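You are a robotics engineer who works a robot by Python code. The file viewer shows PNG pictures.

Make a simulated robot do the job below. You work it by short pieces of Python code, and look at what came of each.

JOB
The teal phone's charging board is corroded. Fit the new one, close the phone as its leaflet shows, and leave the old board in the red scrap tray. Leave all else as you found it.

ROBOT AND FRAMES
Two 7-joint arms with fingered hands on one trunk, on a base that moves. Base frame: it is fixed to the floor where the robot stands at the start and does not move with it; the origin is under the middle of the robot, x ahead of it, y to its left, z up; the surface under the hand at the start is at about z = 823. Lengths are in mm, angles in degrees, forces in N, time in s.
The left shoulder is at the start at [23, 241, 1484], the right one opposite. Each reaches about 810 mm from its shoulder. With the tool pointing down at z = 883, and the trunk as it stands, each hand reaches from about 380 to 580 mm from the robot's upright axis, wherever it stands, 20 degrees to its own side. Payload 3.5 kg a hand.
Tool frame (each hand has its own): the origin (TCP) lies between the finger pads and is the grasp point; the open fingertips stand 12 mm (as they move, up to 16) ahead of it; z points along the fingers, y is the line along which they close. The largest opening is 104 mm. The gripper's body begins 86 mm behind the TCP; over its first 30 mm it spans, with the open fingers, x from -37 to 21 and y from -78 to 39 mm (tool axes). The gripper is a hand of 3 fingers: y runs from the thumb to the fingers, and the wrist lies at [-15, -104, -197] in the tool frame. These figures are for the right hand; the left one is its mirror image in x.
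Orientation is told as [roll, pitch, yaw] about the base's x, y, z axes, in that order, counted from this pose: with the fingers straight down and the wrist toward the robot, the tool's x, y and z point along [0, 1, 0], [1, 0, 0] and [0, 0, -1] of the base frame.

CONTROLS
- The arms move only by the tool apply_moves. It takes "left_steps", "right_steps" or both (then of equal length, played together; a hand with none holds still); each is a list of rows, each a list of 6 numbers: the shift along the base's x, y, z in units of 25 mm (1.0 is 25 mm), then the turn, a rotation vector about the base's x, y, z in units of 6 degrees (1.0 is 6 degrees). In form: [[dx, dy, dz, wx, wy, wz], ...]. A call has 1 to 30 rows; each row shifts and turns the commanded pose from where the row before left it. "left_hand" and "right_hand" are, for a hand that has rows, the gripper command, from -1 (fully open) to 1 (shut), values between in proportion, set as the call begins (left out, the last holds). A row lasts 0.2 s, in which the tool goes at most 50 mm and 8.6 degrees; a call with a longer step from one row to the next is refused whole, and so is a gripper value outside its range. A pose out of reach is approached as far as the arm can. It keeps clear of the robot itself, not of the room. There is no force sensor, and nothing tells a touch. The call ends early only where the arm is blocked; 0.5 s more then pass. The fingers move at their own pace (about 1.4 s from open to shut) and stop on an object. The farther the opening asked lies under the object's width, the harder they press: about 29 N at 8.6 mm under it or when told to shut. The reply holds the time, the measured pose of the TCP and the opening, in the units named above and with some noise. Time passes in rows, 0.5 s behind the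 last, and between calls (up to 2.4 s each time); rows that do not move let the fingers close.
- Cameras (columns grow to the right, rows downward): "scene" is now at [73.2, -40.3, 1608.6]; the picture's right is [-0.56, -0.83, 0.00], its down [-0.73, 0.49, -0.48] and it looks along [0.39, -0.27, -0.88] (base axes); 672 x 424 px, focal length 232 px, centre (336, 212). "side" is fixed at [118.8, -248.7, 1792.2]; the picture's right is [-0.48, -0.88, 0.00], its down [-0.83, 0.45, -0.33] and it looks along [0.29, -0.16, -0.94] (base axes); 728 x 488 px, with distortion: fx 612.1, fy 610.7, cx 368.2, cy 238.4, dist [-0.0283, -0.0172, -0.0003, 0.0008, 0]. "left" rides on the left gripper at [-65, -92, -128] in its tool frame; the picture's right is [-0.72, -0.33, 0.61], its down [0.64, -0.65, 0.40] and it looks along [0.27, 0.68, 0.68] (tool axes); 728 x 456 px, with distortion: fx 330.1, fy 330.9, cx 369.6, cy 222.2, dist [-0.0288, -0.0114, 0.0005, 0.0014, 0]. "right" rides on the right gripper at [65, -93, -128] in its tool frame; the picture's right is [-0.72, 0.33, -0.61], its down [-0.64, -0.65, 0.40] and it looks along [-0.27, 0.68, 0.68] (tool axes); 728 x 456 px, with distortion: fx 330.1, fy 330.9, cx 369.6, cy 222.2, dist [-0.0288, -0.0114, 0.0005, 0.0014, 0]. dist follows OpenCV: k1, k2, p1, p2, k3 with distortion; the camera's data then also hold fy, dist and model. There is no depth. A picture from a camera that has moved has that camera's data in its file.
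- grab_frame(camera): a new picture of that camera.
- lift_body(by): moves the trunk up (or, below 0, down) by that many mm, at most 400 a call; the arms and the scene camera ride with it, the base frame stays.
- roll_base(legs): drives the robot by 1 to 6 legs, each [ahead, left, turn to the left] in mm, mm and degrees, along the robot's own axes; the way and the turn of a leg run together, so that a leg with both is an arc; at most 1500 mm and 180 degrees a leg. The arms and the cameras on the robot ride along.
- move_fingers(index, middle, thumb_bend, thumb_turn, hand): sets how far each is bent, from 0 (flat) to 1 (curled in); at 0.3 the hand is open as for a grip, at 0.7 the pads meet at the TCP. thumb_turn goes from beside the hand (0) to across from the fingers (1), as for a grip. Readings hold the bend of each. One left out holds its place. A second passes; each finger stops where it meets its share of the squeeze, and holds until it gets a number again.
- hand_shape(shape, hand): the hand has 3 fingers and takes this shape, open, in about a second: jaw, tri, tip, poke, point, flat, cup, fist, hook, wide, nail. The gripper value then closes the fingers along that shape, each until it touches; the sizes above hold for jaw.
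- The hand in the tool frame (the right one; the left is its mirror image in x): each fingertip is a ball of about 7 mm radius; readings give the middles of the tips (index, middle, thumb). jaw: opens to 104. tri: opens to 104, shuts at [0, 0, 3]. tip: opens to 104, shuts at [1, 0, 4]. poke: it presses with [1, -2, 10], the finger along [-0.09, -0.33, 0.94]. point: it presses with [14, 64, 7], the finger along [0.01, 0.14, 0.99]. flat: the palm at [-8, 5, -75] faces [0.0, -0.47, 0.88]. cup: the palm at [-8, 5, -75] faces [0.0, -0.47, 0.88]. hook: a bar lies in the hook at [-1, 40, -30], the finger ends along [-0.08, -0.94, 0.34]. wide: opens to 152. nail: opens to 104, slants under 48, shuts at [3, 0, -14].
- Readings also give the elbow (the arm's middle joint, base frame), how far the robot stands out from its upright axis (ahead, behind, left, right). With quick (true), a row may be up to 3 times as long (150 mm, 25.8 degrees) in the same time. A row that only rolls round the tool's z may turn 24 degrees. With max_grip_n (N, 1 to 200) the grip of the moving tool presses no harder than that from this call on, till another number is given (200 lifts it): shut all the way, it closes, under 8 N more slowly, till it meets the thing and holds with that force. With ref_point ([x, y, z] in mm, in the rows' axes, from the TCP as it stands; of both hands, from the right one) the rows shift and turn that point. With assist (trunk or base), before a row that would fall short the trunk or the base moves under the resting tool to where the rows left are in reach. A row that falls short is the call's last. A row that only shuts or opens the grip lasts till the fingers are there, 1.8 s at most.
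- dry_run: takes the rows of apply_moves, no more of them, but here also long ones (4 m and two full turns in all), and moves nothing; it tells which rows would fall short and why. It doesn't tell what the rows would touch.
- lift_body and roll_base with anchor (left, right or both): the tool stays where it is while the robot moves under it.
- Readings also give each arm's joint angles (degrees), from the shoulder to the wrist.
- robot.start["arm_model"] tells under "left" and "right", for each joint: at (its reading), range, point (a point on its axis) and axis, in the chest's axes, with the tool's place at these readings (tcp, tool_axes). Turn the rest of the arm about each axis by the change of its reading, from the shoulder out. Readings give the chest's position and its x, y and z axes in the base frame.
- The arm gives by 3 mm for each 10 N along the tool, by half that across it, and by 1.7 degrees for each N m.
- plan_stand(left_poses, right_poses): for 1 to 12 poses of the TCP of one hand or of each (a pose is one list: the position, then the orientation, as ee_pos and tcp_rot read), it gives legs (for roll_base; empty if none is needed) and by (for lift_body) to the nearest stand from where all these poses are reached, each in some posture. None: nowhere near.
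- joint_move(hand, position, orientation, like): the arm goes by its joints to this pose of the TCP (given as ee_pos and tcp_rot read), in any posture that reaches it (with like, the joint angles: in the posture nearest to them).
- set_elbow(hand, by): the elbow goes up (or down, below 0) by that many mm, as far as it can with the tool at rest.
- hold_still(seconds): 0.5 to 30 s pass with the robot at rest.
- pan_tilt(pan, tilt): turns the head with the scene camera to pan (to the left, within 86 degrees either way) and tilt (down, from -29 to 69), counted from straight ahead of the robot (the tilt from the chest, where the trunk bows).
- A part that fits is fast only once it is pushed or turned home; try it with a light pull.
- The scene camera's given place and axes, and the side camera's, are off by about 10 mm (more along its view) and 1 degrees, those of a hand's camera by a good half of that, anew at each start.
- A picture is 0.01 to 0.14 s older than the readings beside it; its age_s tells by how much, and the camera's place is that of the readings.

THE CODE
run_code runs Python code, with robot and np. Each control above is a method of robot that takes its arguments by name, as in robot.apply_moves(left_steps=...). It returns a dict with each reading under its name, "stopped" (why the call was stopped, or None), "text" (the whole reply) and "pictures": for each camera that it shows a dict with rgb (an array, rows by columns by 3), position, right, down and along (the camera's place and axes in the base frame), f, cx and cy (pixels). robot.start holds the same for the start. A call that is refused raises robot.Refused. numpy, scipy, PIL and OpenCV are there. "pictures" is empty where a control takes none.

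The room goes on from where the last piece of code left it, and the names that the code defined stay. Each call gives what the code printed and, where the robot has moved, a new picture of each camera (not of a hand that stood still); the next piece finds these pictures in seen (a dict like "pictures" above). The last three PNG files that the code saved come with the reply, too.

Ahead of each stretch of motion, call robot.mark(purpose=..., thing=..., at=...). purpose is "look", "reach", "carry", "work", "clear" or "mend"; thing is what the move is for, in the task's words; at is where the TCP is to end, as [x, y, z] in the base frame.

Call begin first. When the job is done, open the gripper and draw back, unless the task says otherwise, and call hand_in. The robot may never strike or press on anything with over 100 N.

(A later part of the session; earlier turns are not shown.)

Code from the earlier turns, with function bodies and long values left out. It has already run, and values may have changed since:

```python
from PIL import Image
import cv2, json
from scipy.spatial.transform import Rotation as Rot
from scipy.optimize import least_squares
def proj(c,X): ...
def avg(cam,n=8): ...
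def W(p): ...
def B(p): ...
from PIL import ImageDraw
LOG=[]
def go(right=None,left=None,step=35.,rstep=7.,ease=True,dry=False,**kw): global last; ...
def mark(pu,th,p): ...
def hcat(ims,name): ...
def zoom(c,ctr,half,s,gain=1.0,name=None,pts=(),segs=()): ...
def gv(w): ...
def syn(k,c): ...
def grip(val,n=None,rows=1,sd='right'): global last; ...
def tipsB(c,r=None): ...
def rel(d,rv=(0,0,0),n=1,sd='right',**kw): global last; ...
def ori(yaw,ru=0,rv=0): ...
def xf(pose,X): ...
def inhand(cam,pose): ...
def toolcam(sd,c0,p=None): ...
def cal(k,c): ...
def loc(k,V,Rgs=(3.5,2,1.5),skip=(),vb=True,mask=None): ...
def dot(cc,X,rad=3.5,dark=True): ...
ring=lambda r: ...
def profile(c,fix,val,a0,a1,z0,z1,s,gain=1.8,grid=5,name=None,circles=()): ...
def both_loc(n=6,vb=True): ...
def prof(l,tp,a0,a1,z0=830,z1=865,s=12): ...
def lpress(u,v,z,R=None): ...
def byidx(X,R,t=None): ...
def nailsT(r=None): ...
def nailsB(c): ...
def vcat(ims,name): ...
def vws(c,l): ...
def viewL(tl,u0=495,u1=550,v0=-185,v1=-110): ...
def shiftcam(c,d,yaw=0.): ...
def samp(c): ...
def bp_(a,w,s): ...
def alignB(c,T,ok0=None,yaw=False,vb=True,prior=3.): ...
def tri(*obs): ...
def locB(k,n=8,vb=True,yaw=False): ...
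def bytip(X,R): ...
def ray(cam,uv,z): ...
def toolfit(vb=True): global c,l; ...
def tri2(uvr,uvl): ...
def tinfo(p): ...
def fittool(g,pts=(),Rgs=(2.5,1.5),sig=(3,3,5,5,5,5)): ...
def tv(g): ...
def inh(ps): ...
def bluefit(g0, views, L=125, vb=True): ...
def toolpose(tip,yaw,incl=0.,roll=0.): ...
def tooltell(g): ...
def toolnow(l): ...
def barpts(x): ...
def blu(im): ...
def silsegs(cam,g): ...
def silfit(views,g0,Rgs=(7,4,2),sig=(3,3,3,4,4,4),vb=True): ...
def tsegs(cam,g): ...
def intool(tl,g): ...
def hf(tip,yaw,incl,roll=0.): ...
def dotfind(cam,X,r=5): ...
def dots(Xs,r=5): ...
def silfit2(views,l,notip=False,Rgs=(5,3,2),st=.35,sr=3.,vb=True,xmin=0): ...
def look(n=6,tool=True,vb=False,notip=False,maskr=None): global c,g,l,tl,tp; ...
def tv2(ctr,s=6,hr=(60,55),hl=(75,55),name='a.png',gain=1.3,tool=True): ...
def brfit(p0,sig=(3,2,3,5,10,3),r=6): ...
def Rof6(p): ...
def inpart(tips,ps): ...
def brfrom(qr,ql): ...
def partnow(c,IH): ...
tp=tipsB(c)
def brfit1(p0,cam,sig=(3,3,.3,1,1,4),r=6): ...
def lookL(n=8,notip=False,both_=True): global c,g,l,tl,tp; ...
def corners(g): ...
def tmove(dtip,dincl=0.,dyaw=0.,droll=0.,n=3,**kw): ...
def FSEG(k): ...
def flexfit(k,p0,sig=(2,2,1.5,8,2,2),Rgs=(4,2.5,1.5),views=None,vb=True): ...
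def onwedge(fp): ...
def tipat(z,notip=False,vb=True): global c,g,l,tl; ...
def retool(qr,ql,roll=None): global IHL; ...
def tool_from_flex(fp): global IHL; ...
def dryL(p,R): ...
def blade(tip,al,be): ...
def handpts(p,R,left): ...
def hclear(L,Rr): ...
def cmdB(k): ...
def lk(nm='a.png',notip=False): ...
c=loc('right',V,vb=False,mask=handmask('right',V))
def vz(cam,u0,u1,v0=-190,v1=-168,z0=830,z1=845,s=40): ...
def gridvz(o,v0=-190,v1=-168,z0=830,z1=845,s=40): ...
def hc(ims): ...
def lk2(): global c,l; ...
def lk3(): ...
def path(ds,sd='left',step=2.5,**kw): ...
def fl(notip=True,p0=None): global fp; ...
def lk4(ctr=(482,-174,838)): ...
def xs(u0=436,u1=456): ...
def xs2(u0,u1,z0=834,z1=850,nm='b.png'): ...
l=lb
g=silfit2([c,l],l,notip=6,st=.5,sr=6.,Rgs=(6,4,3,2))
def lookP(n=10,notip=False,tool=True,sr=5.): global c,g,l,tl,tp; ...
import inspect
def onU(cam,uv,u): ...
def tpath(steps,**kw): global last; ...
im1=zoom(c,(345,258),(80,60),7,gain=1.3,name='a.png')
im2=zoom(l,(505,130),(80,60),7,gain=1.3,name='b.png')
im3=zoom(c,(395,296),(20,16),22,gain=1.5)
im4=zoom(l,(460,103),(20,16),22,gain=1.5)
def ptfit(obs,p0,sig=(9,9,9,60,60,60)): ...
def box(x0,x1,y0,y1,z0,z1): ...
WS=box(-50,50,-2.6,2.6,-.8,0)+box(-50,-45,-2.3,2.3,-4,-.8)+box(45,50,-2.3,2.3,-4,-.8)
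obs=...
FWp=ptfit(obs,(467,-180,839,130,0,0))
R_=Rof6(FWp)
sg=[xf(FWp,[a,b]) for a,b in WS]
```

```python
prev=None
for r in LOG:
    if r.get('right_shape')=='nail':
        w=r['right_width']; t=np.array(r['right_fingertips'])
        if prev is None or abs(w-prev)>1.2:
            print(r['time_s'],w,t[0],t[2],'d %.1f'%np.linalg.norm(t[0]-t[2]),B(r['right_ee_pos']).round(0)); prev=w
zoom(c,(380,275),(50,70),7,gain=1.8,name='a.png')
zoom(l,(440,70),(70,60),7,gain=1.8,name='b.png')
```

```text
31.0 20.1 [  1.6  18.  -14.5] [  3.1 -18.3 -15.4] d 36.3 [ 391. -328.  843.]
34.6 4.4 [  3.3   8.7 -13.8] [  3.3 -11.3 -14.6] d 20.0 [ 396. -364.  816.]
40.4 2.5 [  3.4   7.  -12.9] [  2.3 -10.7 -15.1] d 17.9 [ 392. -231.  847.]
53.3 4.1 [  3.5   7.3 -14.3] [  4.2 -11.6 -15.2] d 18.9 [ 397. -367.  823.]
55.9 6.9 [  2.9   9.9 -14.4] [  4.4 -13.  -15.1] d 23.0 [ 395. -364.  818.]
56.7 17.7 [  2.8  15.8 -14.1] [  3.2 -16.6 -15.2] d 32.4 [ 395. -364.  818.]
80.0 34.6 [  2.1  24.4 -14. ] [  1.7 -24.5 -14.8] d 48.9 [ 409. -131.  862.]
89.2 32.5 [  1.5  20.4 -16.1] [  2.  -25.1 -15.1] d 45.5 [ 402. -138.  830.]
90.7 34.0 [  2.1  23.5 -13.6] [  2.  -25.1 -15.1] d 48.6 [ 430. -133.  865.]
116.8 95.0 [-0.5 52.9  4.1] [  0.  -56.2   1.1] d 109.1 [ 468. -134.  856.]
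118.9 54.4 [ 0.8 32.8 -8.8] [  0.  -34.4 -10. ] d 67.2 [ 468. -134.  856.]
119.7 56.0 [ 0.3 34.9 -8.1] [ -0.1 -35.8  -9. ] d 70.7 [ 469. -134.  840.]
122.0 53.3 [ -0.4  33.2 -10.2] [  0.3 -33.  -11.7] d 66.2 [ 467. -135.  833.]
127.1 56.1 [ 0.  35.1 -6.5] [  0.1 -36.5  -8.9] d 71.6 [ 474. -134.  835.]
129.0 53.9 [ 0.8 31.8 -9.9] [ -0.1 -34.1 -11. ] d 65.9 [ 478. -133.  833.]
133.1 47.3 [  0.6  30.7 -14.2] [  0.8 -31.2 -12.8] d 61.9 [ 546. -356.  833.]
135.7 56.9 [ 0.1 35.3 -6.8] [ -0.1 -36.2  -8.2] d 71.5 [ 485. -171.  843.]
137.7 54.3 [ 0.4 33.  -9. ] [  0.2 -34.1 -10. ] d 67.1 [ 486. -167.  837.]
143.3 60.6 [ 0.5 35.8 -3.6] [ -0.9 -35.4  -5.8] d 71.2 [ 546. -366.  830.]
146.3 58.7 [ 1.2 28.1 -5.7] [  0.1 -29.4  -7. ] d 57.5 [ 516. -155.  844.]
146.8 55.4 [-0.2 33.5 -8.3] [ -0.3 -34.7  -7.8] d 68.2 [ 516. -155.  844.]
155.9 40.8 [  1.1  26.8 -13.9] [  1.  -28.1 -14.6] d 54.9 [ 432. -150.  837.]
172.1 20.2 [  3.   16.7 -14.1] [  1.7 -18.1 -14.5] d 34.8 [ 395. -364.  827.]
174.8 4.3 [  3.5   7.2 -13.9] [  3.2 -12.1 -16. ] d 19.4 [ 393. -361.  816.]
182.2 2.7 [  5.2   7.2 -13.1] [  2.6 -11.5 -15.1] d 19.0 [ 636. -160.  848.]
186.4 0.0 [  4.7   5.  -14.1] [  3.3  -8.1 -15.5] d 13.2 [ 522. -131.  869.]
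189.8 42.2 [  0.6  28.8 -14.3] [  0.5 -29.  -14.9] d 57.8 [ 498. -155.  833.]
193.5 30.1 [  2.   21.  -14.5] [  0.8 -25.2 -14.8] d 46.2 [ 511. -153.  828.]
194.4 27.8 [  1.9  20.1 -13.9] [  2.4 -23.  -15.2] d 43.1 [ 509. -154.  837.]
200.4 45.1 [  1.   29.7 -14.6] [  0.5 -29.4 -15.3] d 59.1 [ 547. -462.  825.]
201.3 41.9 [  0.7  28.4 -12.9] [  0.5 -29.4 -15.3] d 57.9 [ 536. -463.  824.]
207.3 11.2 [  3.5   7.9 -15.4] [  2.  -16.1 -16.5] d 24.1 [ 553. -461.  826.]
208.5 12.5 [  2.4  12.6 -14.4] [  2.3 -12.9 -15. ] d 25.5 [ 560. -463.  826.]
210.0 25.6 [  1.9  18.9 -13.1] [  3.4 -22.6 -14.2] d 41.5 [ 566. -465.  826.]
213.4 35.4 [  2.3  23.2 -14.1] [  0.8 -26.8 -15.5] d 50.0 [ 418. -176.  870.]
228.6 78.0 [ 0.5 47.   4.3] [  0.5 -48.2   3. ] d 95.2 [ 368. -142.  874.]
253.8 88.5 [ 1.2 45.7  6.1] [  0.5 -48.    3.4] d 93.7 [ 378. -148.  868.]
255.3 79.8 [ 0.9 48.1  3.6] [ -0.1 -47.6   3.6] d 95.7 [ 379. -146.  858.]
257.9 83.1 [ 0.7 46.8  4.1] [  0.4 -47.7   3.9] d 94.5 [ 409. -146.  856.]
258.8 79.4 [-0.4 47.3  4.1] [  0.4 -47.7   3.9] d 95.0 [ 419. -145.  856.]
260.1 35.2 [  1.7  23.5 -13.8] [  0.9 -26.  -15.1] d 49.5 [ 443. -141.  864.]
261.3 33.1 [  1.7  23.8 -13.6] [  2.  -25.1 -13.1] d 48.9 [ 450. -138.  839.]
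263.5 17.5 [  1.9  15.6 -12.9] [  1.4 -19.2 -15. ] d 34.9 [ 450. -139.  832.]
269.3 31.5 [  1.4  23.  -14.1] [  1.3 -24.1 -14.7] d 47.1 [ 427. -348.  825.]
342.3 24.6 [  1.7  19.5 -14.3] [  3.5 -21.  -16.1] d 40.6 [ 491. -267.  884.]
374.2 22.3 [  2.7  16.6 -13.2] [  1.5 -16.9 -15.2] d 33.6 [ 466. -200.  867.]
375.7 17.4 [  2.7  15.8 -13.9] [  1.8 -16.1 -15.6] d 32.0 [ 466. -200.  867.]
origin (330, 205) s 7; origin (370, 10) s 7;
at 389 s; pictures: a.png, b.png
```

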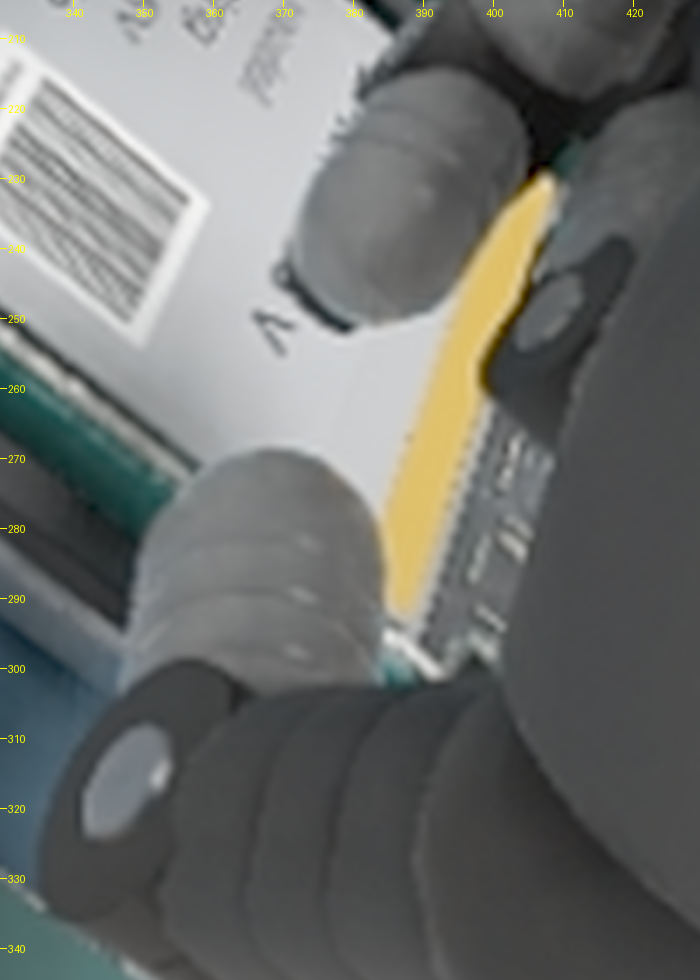

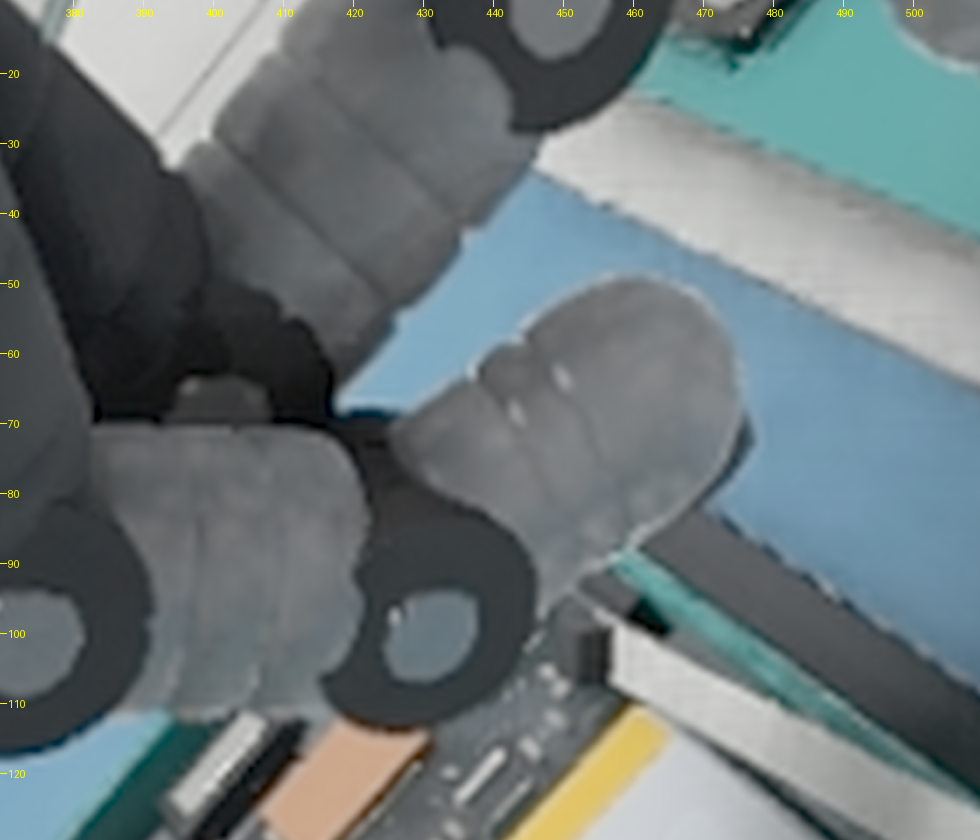

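```python
print(tp)
kw=dict(v0=-222,v1=-150,z0=868,z1=905)
def vzs(cam,u,v0,v1,z0,z1,s=16,gain=1.8):
    vv=v1-(np.arange(int((v1-v0)*s))+.5)/s; zz=z1-(np.arange(int((z1-z0)*s))+.5)/s
    V,Z=np.meshgrid(vv,zz); X=W(np.stack([np.full_like(V,u),V,Z],-1).reshape(-1,3)); uv=proj(cam,X).reshape(*V.shape,2).astype(np.float32)
    o=cv2.remap(cam['fl'].astype(np.float32),uv[...,0],uv[...,1],cv2.INTER_LANCZOS4); o=np.clip(255*(np.clip(o,0,255)/255)**(1/gain),0,255).astype(np.uint8); im=Image.fromarray(o); d=ImageDraw.Draw(im)
    for v in np.arange(np.ceil(v0/2)*2,v1,2):
        for z in np.arange(np.ceil(z0/2)*2,z1,2):
            x,y=(v1-v)*s,(z1-z)*s; d.point([(x,y),(x+1,y),(x-1,y),(x,y+1),(x,y-1)],fill=(255,0,255))
        if v%4==0: d.text(((v1-v)*s-10,2),'%g'%v,fill=(255,255,0))
    for z in np.arange(np.ceil(z0/2)*2,z1,2): d.text((2,(z1-z)*s-5),'%g'%z,fill=(255,255,0))
    return im
im=vzs(l,463,-235,-150,865,905); d=ImageDraw.Draw(im)
for p,r in((tp[0],7),(tp[2],8.3)):
    x,y=(-150-p[1])*16,(905-p[2])*16; d.ellipse([x-r*16,y-r*16,x+r*16,y+r*16],outline=(255,255,0))
im.save('a.png')
```

```text
[[ 462.9  -183.72  883.46]
 [ 474.73 -203.64  915.88]
 [ 463.68 -215.62  885.19]]
at 389 s; pictures: a.png
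```

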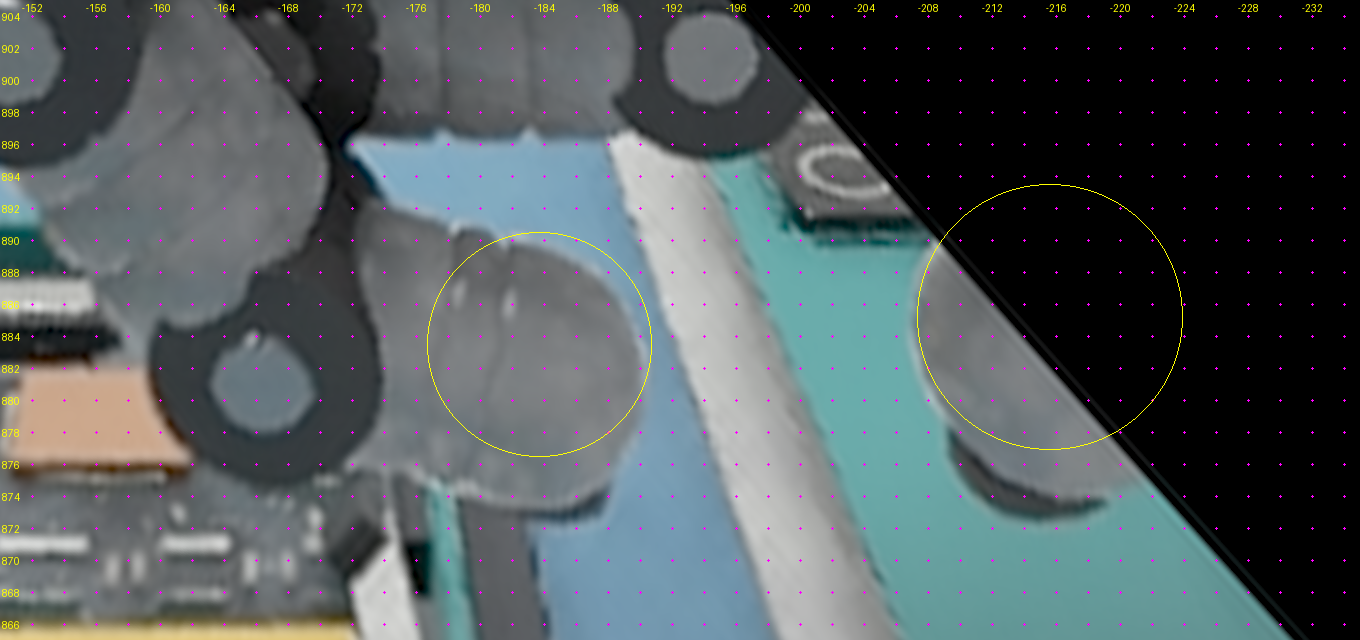

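```python
Cb=xf(FWp,[(-47.5,0,-2)])[0]; print(Cb)
Rg_=ori(94.5,ru=25)
pg=Cb-Rg_@np.array([1,0,3.5])
Rp_=Rot.from_rotvec(np.radians([0,30,0])).as_matrix()@ori(0)
go(right=[(pg-Rg_[:,2]*14,Rg_),(pg,Rg_),(pg+[0,0,40],Rg_),((410,-406,880),Rp_),((407,-406,840),Rp_)],dry=True)
pl,Rl=cmdB('left'); print(hclear((pl+[0,35,3],Rl),(pg,Rg_)),hclear((pl+[0,35,3],Rl),(pg-Rg_[:,2]*14,Rg_)))
```

```text
[ 420.32 -182.6   844.15]
23 every row is in reach
right fingertips at the last pose, as now bent (base frame): [[311.0, -498.0, 841.0], [307.0, -509.0, 880.0], [284.0, -491.0, 858.0]]
(np.float64(70.0), (np.int64(2), np.int64(1)), array([378., -56., 905.]), array([ 419., -169.,  898.])) (np.float64(68.0), (np.int64(7), np.int64(1)), array([ 319., -131.,  969.]), array([ 419., -175.,  911.]))
at 389 s; pictures: scene, side
```

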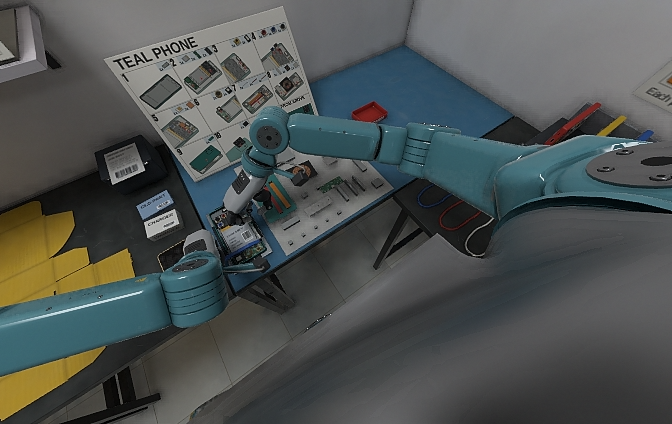

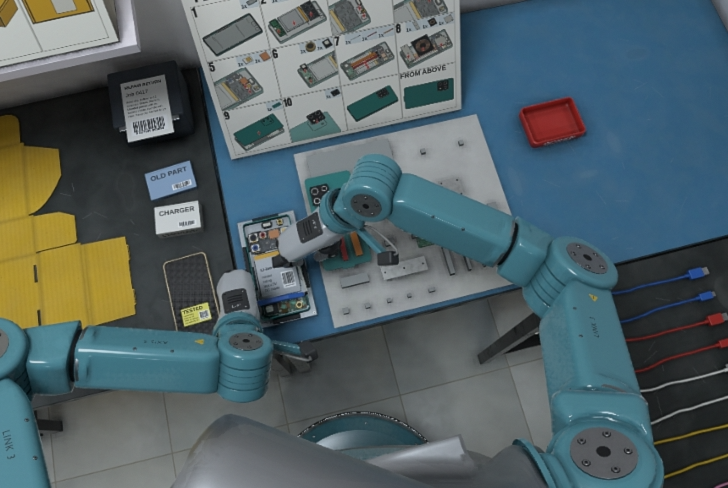

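```python
mark('reach','white flex cable',pg)
r=robot.hand_shape(shape='tip',hand='right'); last=r; LOG.append(r)
go(right=[(pg-Rg_[:,2]*26+[12,0,0],Rg_),(pg-Rg_[:,2]*15,Rg_)],left=[(pl+[0,35,3],Rl)],step=12,rstep=5,right_hand=gv(13))
lookP(10,tool=False)
zoom(l,Cb+[0,0,6],(60,50),8,gain=1.4,name='a.png',segs=sg,pts=[tp[0],tp[2]])
zoom(c,Cb+[0,0,6],(60,50),8,gain=1.4,name='b.png',segs=sg,pts=[tp[0],tp[2]])
```

```text
right t 392.0 bench [ 420.42 -188.25  858.4 ] [ -2.2  -25.1   95.12] w 11.2 tips [[-0.7, 14.2, 4.2], [-9.2, -4.1, -46.3], [-0.4, -15.1, 3.6]] bend [0.64, 0.93, 0.65, 1.0] stop None []
left t 392.0 bench [425.51 -49.53 859.5 ] [ 7.   -5.8   0.82] w 0.9 tips [[-8.3, 4.3, 3.1], [11.1, 6.3, 4.2], [-1.0, -11.6, 3.6]] bend [0.7, 0.7, 0.66, 1.0] stop None []
R [ 408.08 -227.94  875.65] idx [ 407.66 -213.29  877.87] th [ 409.69 -240.02  866.02] | L [423.52 -48.72 859.24] -cmd [ 0.56  0.83 -0.75] model [ 421.15 -144.33  843.28]
origin (576, 34) s 8; origin (296, 221) s 8;
at 392 s; pictures: scene, right, left, side, a.png, b.png
```

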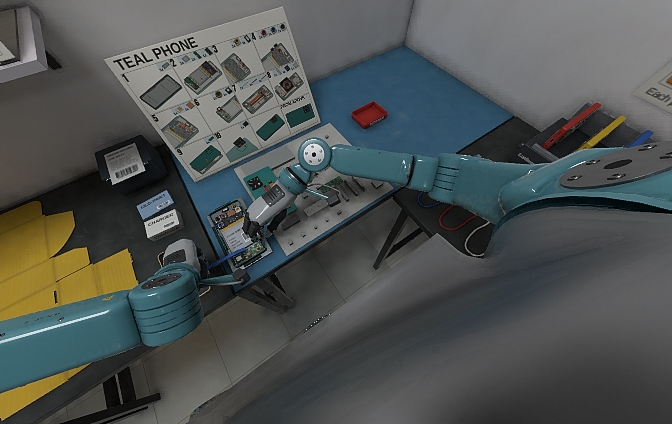

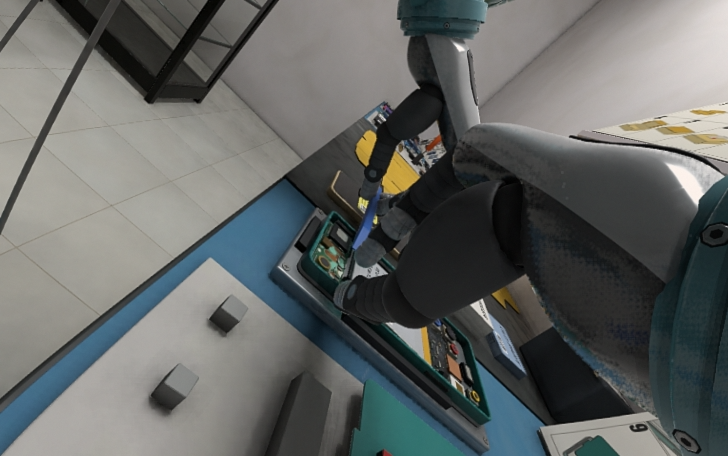

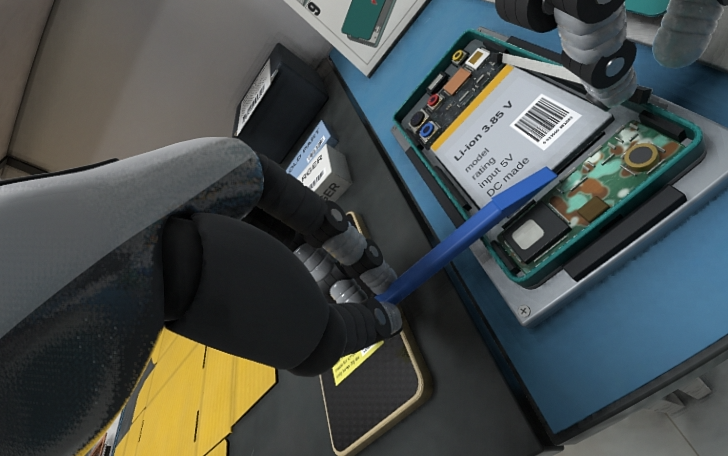

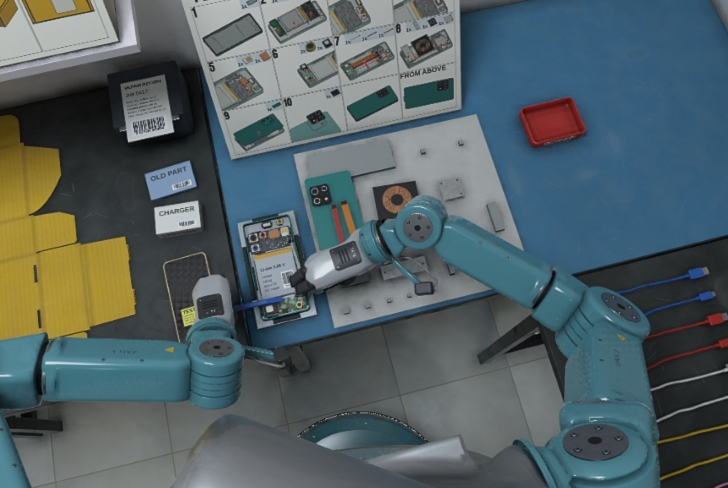

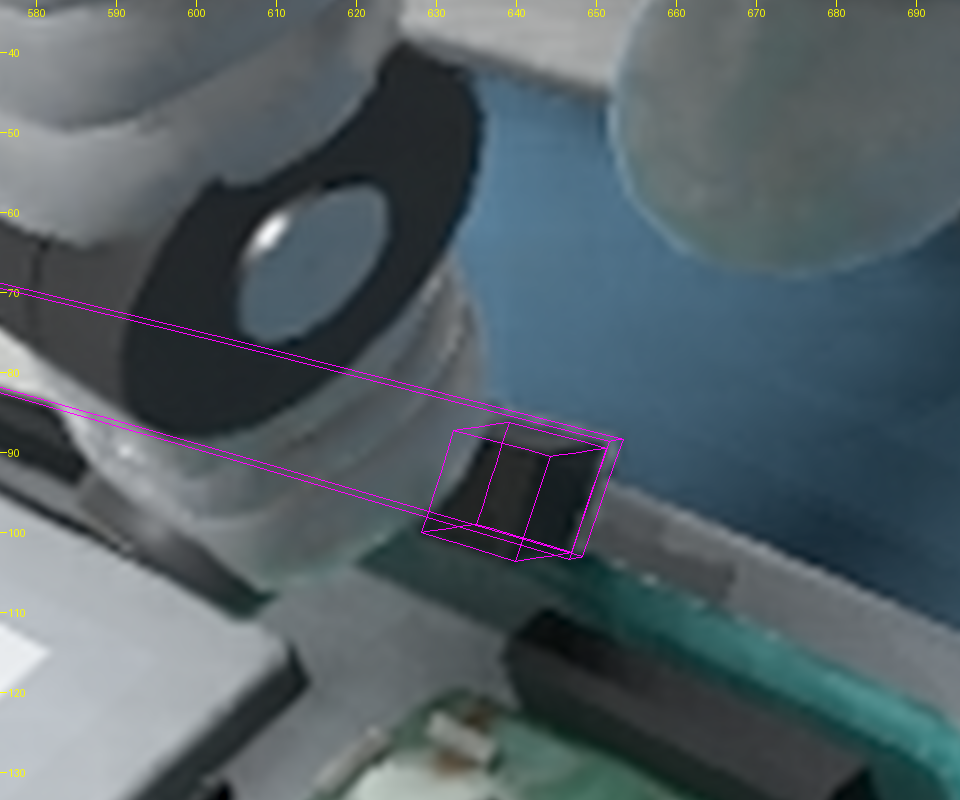

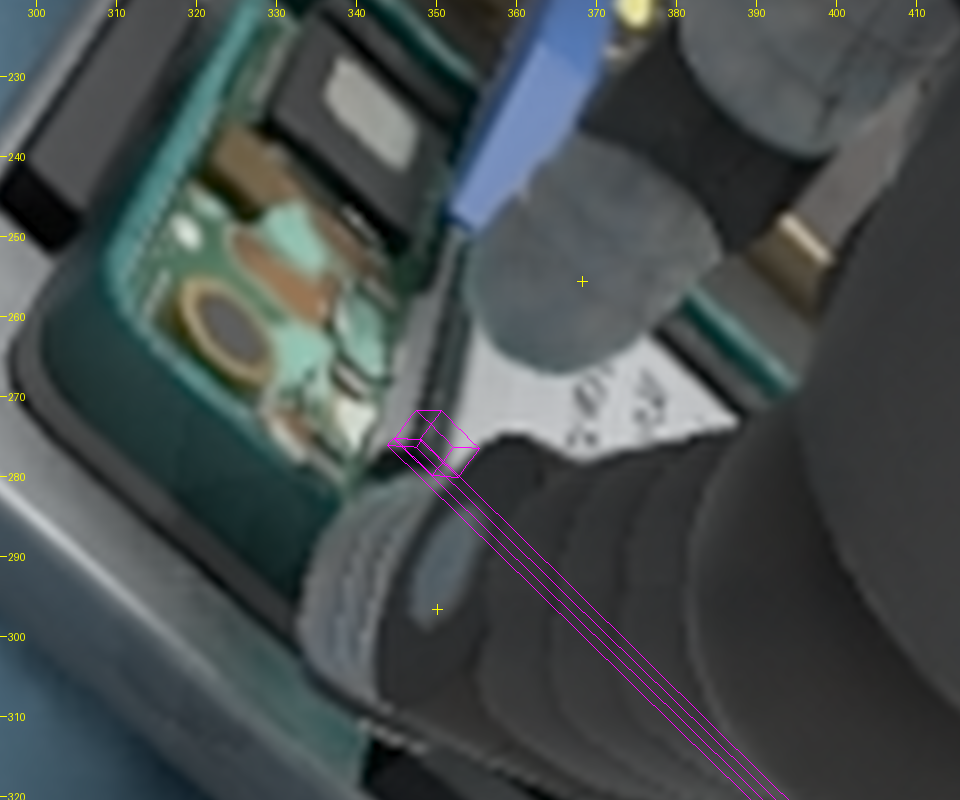

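```python
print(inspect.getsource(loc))
c=loc('right',10); tp=tipsB(c); print(tp)
def balls(cam,ctr,half,s,name,tp,rs=(7,8.3),segs=(),gain=1.4):
    im=zoom(cam,ctr,half,s,gain=gain,segs=segs); d=ImageDraw.Draw(im); q=proj(cam,W(ctr)) if len(ctr)==3 else ctr
    hx,hy=(half,half) if np.ndim(half)==0 else half; x0=int(round(q[0]-hx)); y0=int(round(q[1]-hy)); o=B(cam['position'])
    for p,r in zip((tp[0],tp[2]),rs):
        a=(p-o)/np.linalg.norm(p-o); e1=np.cross(a,[0,0,1.]); e1/=np.linalg.norm(e1); e2=np.cross(a,e1); t=np.linspace(0,2*np.pi,40)[:,None]
        qq=(proj(cam,W(p+r*(np.cos(t)*e1+np.sin(t)*e2)))-[x0,y0]+.5)*s; d.line([tuple(z) for z in qq],fill=(255,255,0))
    if name: im.save(name)
    return im
balls(l,Cb+[0,0,6],(80,60),7,'a.png',tp,segs=sg); balls(c,Cb+[0,0,6],(60,50),8,'b.png',tp,segs=sg)
```

```text
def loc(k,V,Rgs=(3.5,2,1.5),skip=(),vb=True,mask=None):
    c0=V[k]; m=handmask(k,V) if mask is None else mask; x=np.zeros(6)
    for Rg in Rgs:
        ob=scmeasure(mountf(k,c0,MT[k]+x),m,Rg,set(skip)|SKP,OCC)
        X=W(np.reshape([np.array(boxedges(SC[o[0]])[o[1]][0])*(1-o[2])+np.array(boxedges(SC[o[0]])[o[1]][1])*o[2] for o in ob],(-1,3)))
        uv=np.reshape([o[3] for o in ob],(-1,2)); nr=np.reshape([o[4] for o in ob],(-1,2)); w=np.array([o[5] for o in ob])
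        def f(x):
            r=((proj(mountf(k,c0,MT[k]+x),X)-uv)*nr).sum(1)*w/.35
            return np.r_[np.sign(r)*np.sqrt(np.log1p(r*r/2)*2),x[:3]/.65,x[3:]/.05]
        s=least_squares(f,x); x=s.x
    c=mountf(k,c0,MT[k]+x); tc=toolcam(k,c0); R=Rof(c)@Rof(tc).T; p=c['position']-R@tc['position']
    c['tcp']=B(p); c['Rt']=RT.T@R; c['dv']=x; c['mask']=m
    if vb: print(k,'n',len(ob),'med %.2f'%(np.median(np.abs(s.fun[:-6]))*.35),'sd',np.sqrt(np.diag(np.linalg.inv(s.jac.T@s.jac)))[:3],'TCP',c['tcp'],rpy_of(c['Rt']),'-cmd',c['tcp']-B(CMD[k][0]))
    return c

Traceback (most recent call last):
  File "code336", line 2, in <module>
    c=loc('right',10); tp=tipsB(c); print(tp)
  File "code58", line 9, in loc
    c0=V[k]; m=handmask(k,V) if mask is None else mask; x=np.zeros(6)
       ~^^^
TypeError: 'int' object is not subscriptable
at 392 s; pictures: none, as the robot has not moved
```

```python
def balls(cam,ctr,half,s,name,tp,rs=(7,8.3),segs=(),gain=1.4):
    im=zoom(cam,ctr,half,s,gain=gain,segs=segs); d=ImageDraw.Draw(im); q=proj(cam,W(ctr)) if len(ctr)==3 else ctr
    hx,hy=(half,half) if np.ndim(half)==0 else half; x0=int(round(q[0]-hx)); y0=int(round(q[1]-hy)); o=B(cam['position'])
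    for p,r in zip((tp[0],tp[2]),rs):
        a=(p-o)/np.linalg.norm(p-o); e1=np.cross(a,[0,0,1.]); e1/=np.linalg.norm(e1); e2=np.cross(a,e1); t=np.linspace(0,2*np.pi,40)[:,None]
        qq=(proj(cam,W(p+r*(np.cos(t)*e1+np.sin(t)*e2)))-[x0,y0]+.5)*s; d.line([tuple(z) for z in qq],fill=(255,255,0))
    if name: im.save(name)
    return im
c=loc('right',{'right':avg('right',10),'left':avg('left',2)}); tp=tipsB(c); print(tp)
balls(l,Cb+[0,0,6],(80,60),7,'a.png',tp,segs=sg); balls(c,Cb+[0,0,6],(60,50),8,'b.png',tp,segs=sg)
```

```text
right n 40 med 0.16 sd [0.13 0.12 0.14] TCP [ 420.25 -189.08  859.31] [ -2.28 -25.    95.05] -cmd [-1.07  1.27 -1.64]
[[ 419.82 -174.43  861.53]
 [ 429.63 -211.76  899.83]
 [ 421.86 -201.15  849.68]]
origin (556, 24) s 7; origin (293, 225) s 8;
at 392 s; pictures: a.png, b.png
```

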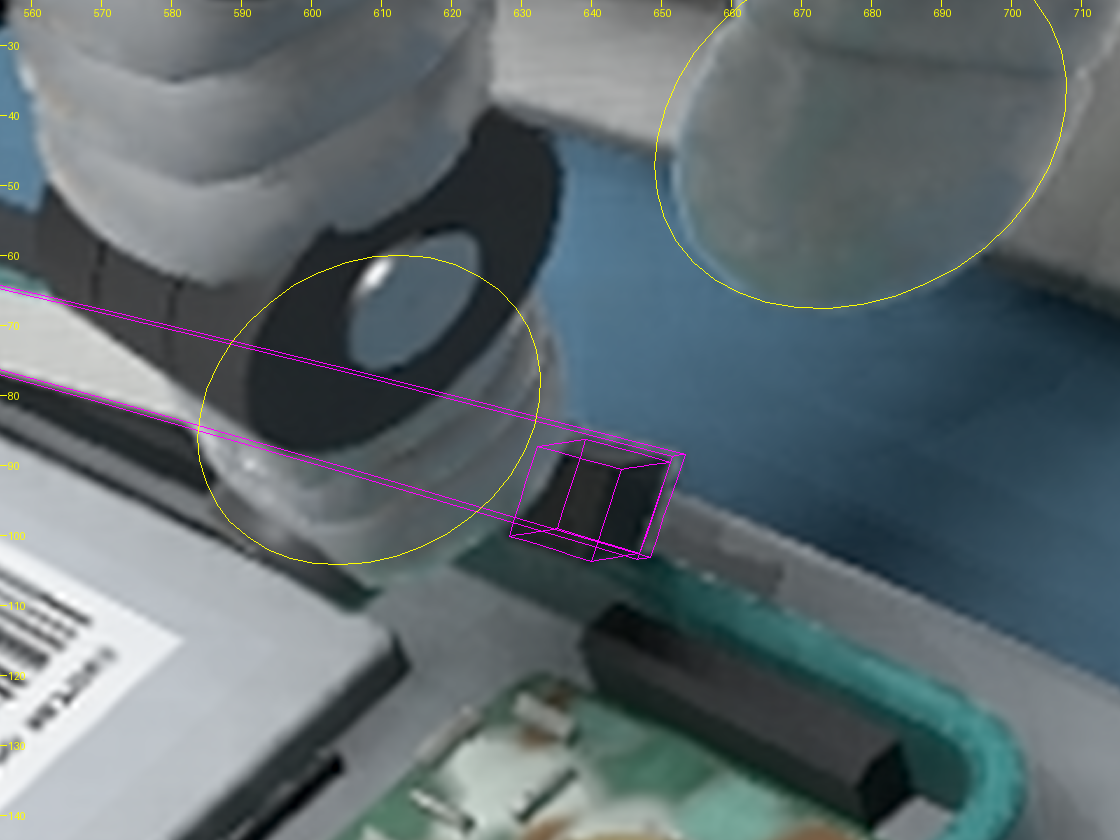

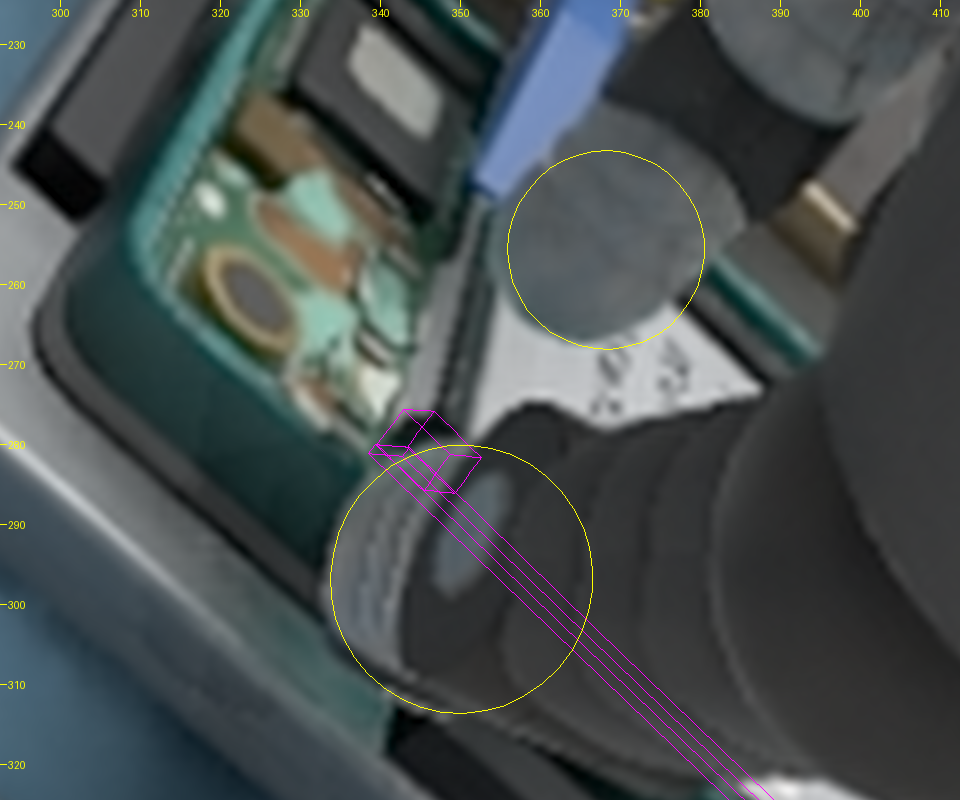

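```python
rel((-0.3,4.7,-11.5),n=5)
def lookR(n=8):
    global c,l,tp
    V={'right':avg('right',n),'left':avg('left',2)}; c=loc('right',V); tp=tipsB(c); l=locB('left',n,vb=False); print('idx',tp[0],'th',tp[2],'mid',(tp[0]+tp[2])/2)
lookR()
balls(l,Cb+[0,0,2],(70,50),8,'a.png',tp,segs=sg); balls(c,Cb+[0,0,2],(45,35),12,'b.png',tp,segs=sg)
```

```text
right t 393.4 bench [ 421.84 -183.84  845.3 ] [ -2.2  -25.1   95.22] w 11.1 tips [[-0.7, 14.2, 4.2], [-9.2, -4.1, -46.3], [-0.4, -15.1, 3.6]] bend [0.64, 0.93, 0.66, 1.0] stop None []
right n 40 med 0.18 sd [0.12 0.1  0.16] TCP [ 420.94 -184.18  846.36] [ -2.25 -25.05  95.06] -cmd [-0.08  1.46 -3.09]
idx [ 420.51 -169.53  848.59] th [ 422.55 -196.25  836.72] mid [ 421.53 -182.89  842.66]
origin (569, 42) s 8; origin (318, 234) s 12;
at 393 s; pictures: scene, right, side, a.png, b.png
```

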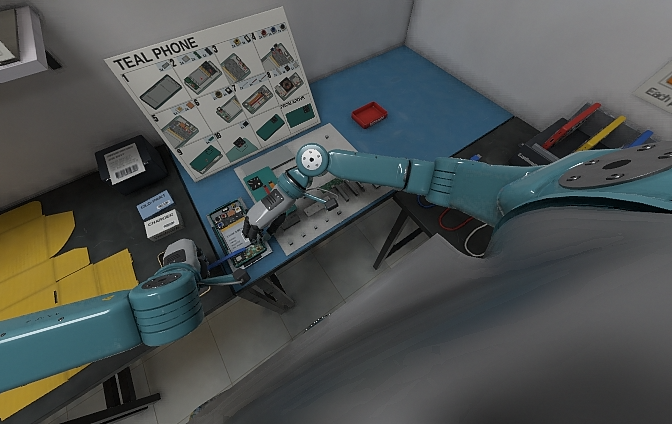

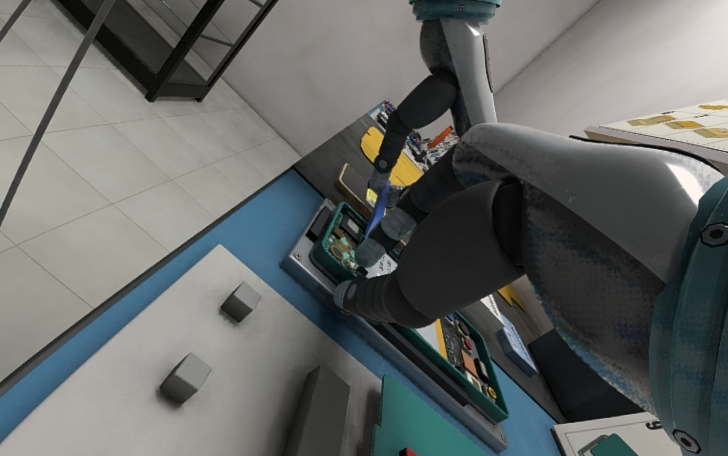

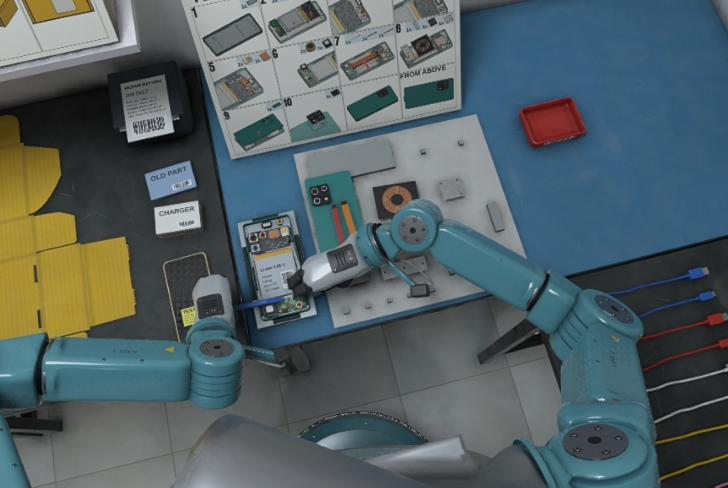

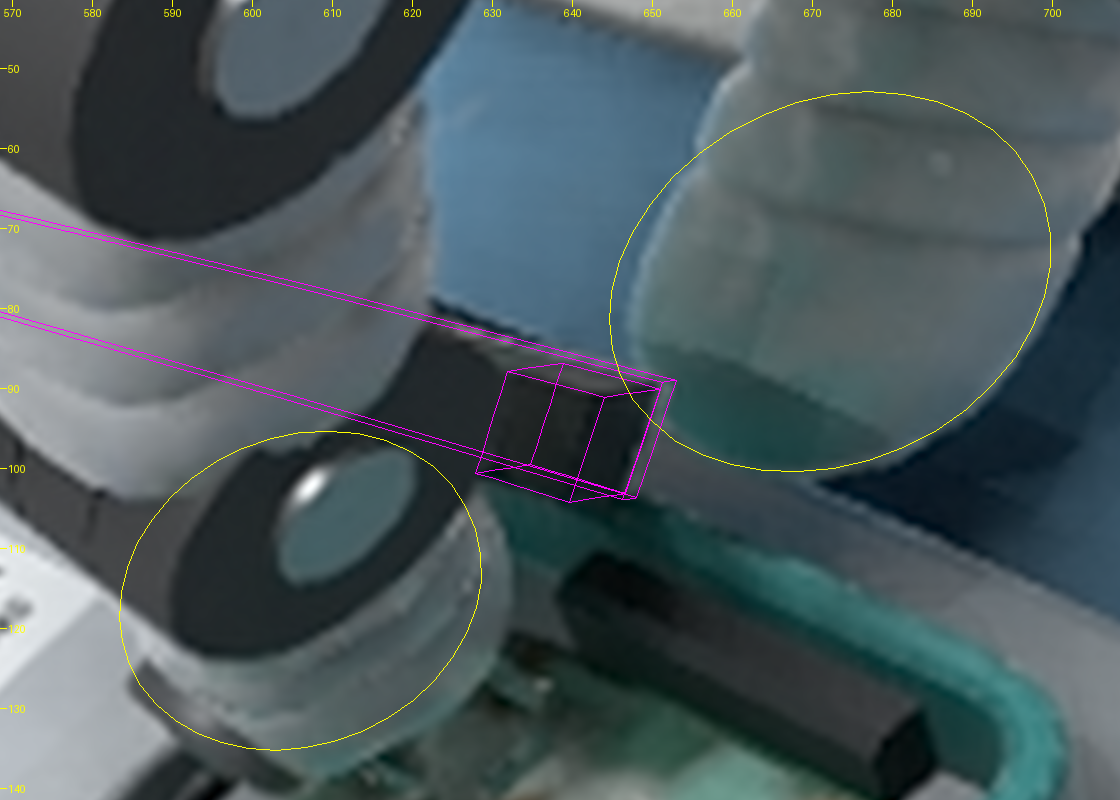

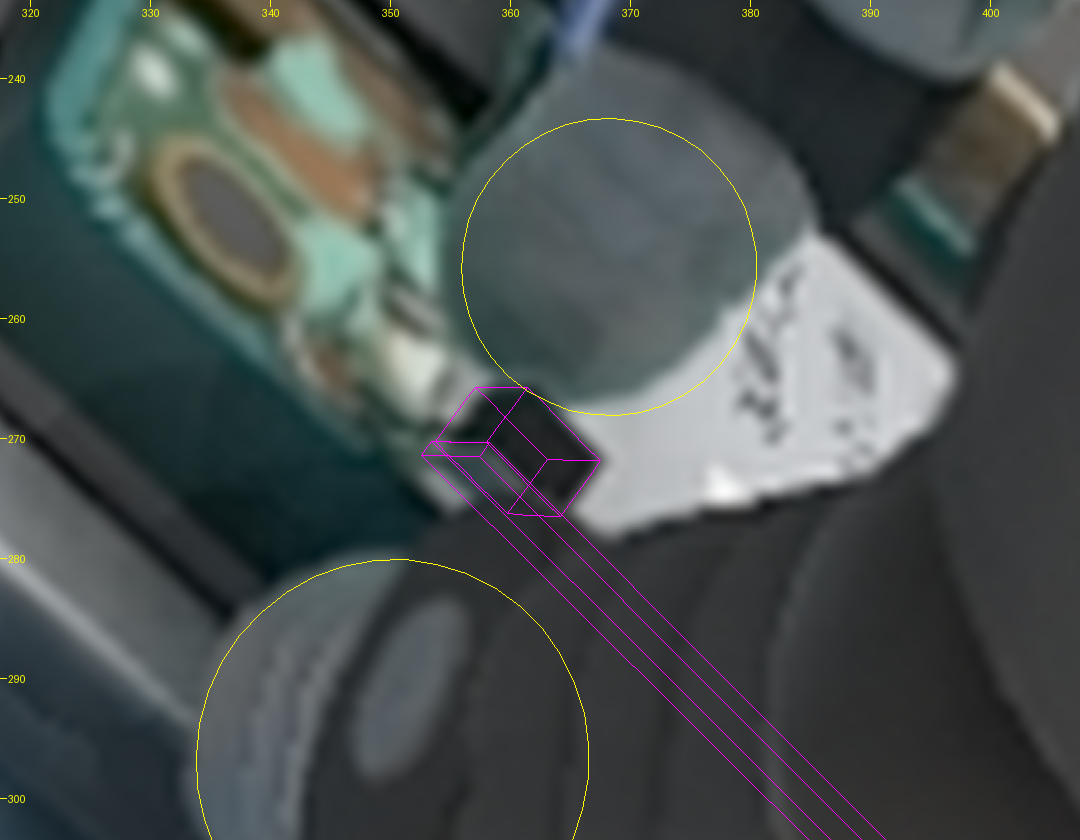

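```python
rel((-0.5,-0.5,1.6),n=2)
lookR(6)
m_=(tp[0]+tp[2])/2
if abs(m_[2]-844.0)<0.9 and abs(m_[1]+183.3)<0.9:
    grip(1,3,rows=8); lookR(8)
balls(l,Cb+[0,0,2],(70,50),8,'a.png',tp,segs=sg); balls(c,Cb+[0,0,2],(45,35),12,'b.png',tp,segs=sg)
```

```text
right t 394.1 bench [ 420.83 -184.73  847.5 ] [ -2.2  -25.1   95.12] w 11.1 tips [[-0.7, 14.2, 4.2], [-9.2, -4.1, -46.3], [-0.4, -15.1, 3.6]] bend [0.64, 0.93, 0.66, 1.0] stop None []
right n 40 med 0.14 sd [0.12 0.1  0.14] TCP [ 420.07 -185.31  847.88] [ -2.22 -24.99  95.07] -cmd [-0.45  0.83 -3.17]
idx [ 419.63 -170.66  850.1 ] th [ 421.68 -197.39  838.25] mid [ 420.66 -184.03  844.18]
right t 396.1 bench [ 421.07 -184.46  847.8 ] [ -2.2  -25.1   95.12] w 2.1 tips [[0.8, 7.5, 3.9], [-8.6, -3.6, -52.6], [-0.1, -9.0, 3.0]] bend [0.69, 0.97, 0.69, 1.0] stop None []
right n 40 med 0.14 sd [0.12 0.1  0.15] TCP [ 420.39 -185.07  848.33] [ -2.24 -25.01  95.08] -cmd [-0.13  1.07 -2.71]
idx [ 418.99 -176.71  847.94] th [ 421.21 -191.92  841.81] mid [ 420.1  -184.31  844.88]
origin (569, 42) s 8; origin (316, 236) s 12;
at 396 s; pictures: scene, right, side, a.png, b.png
```

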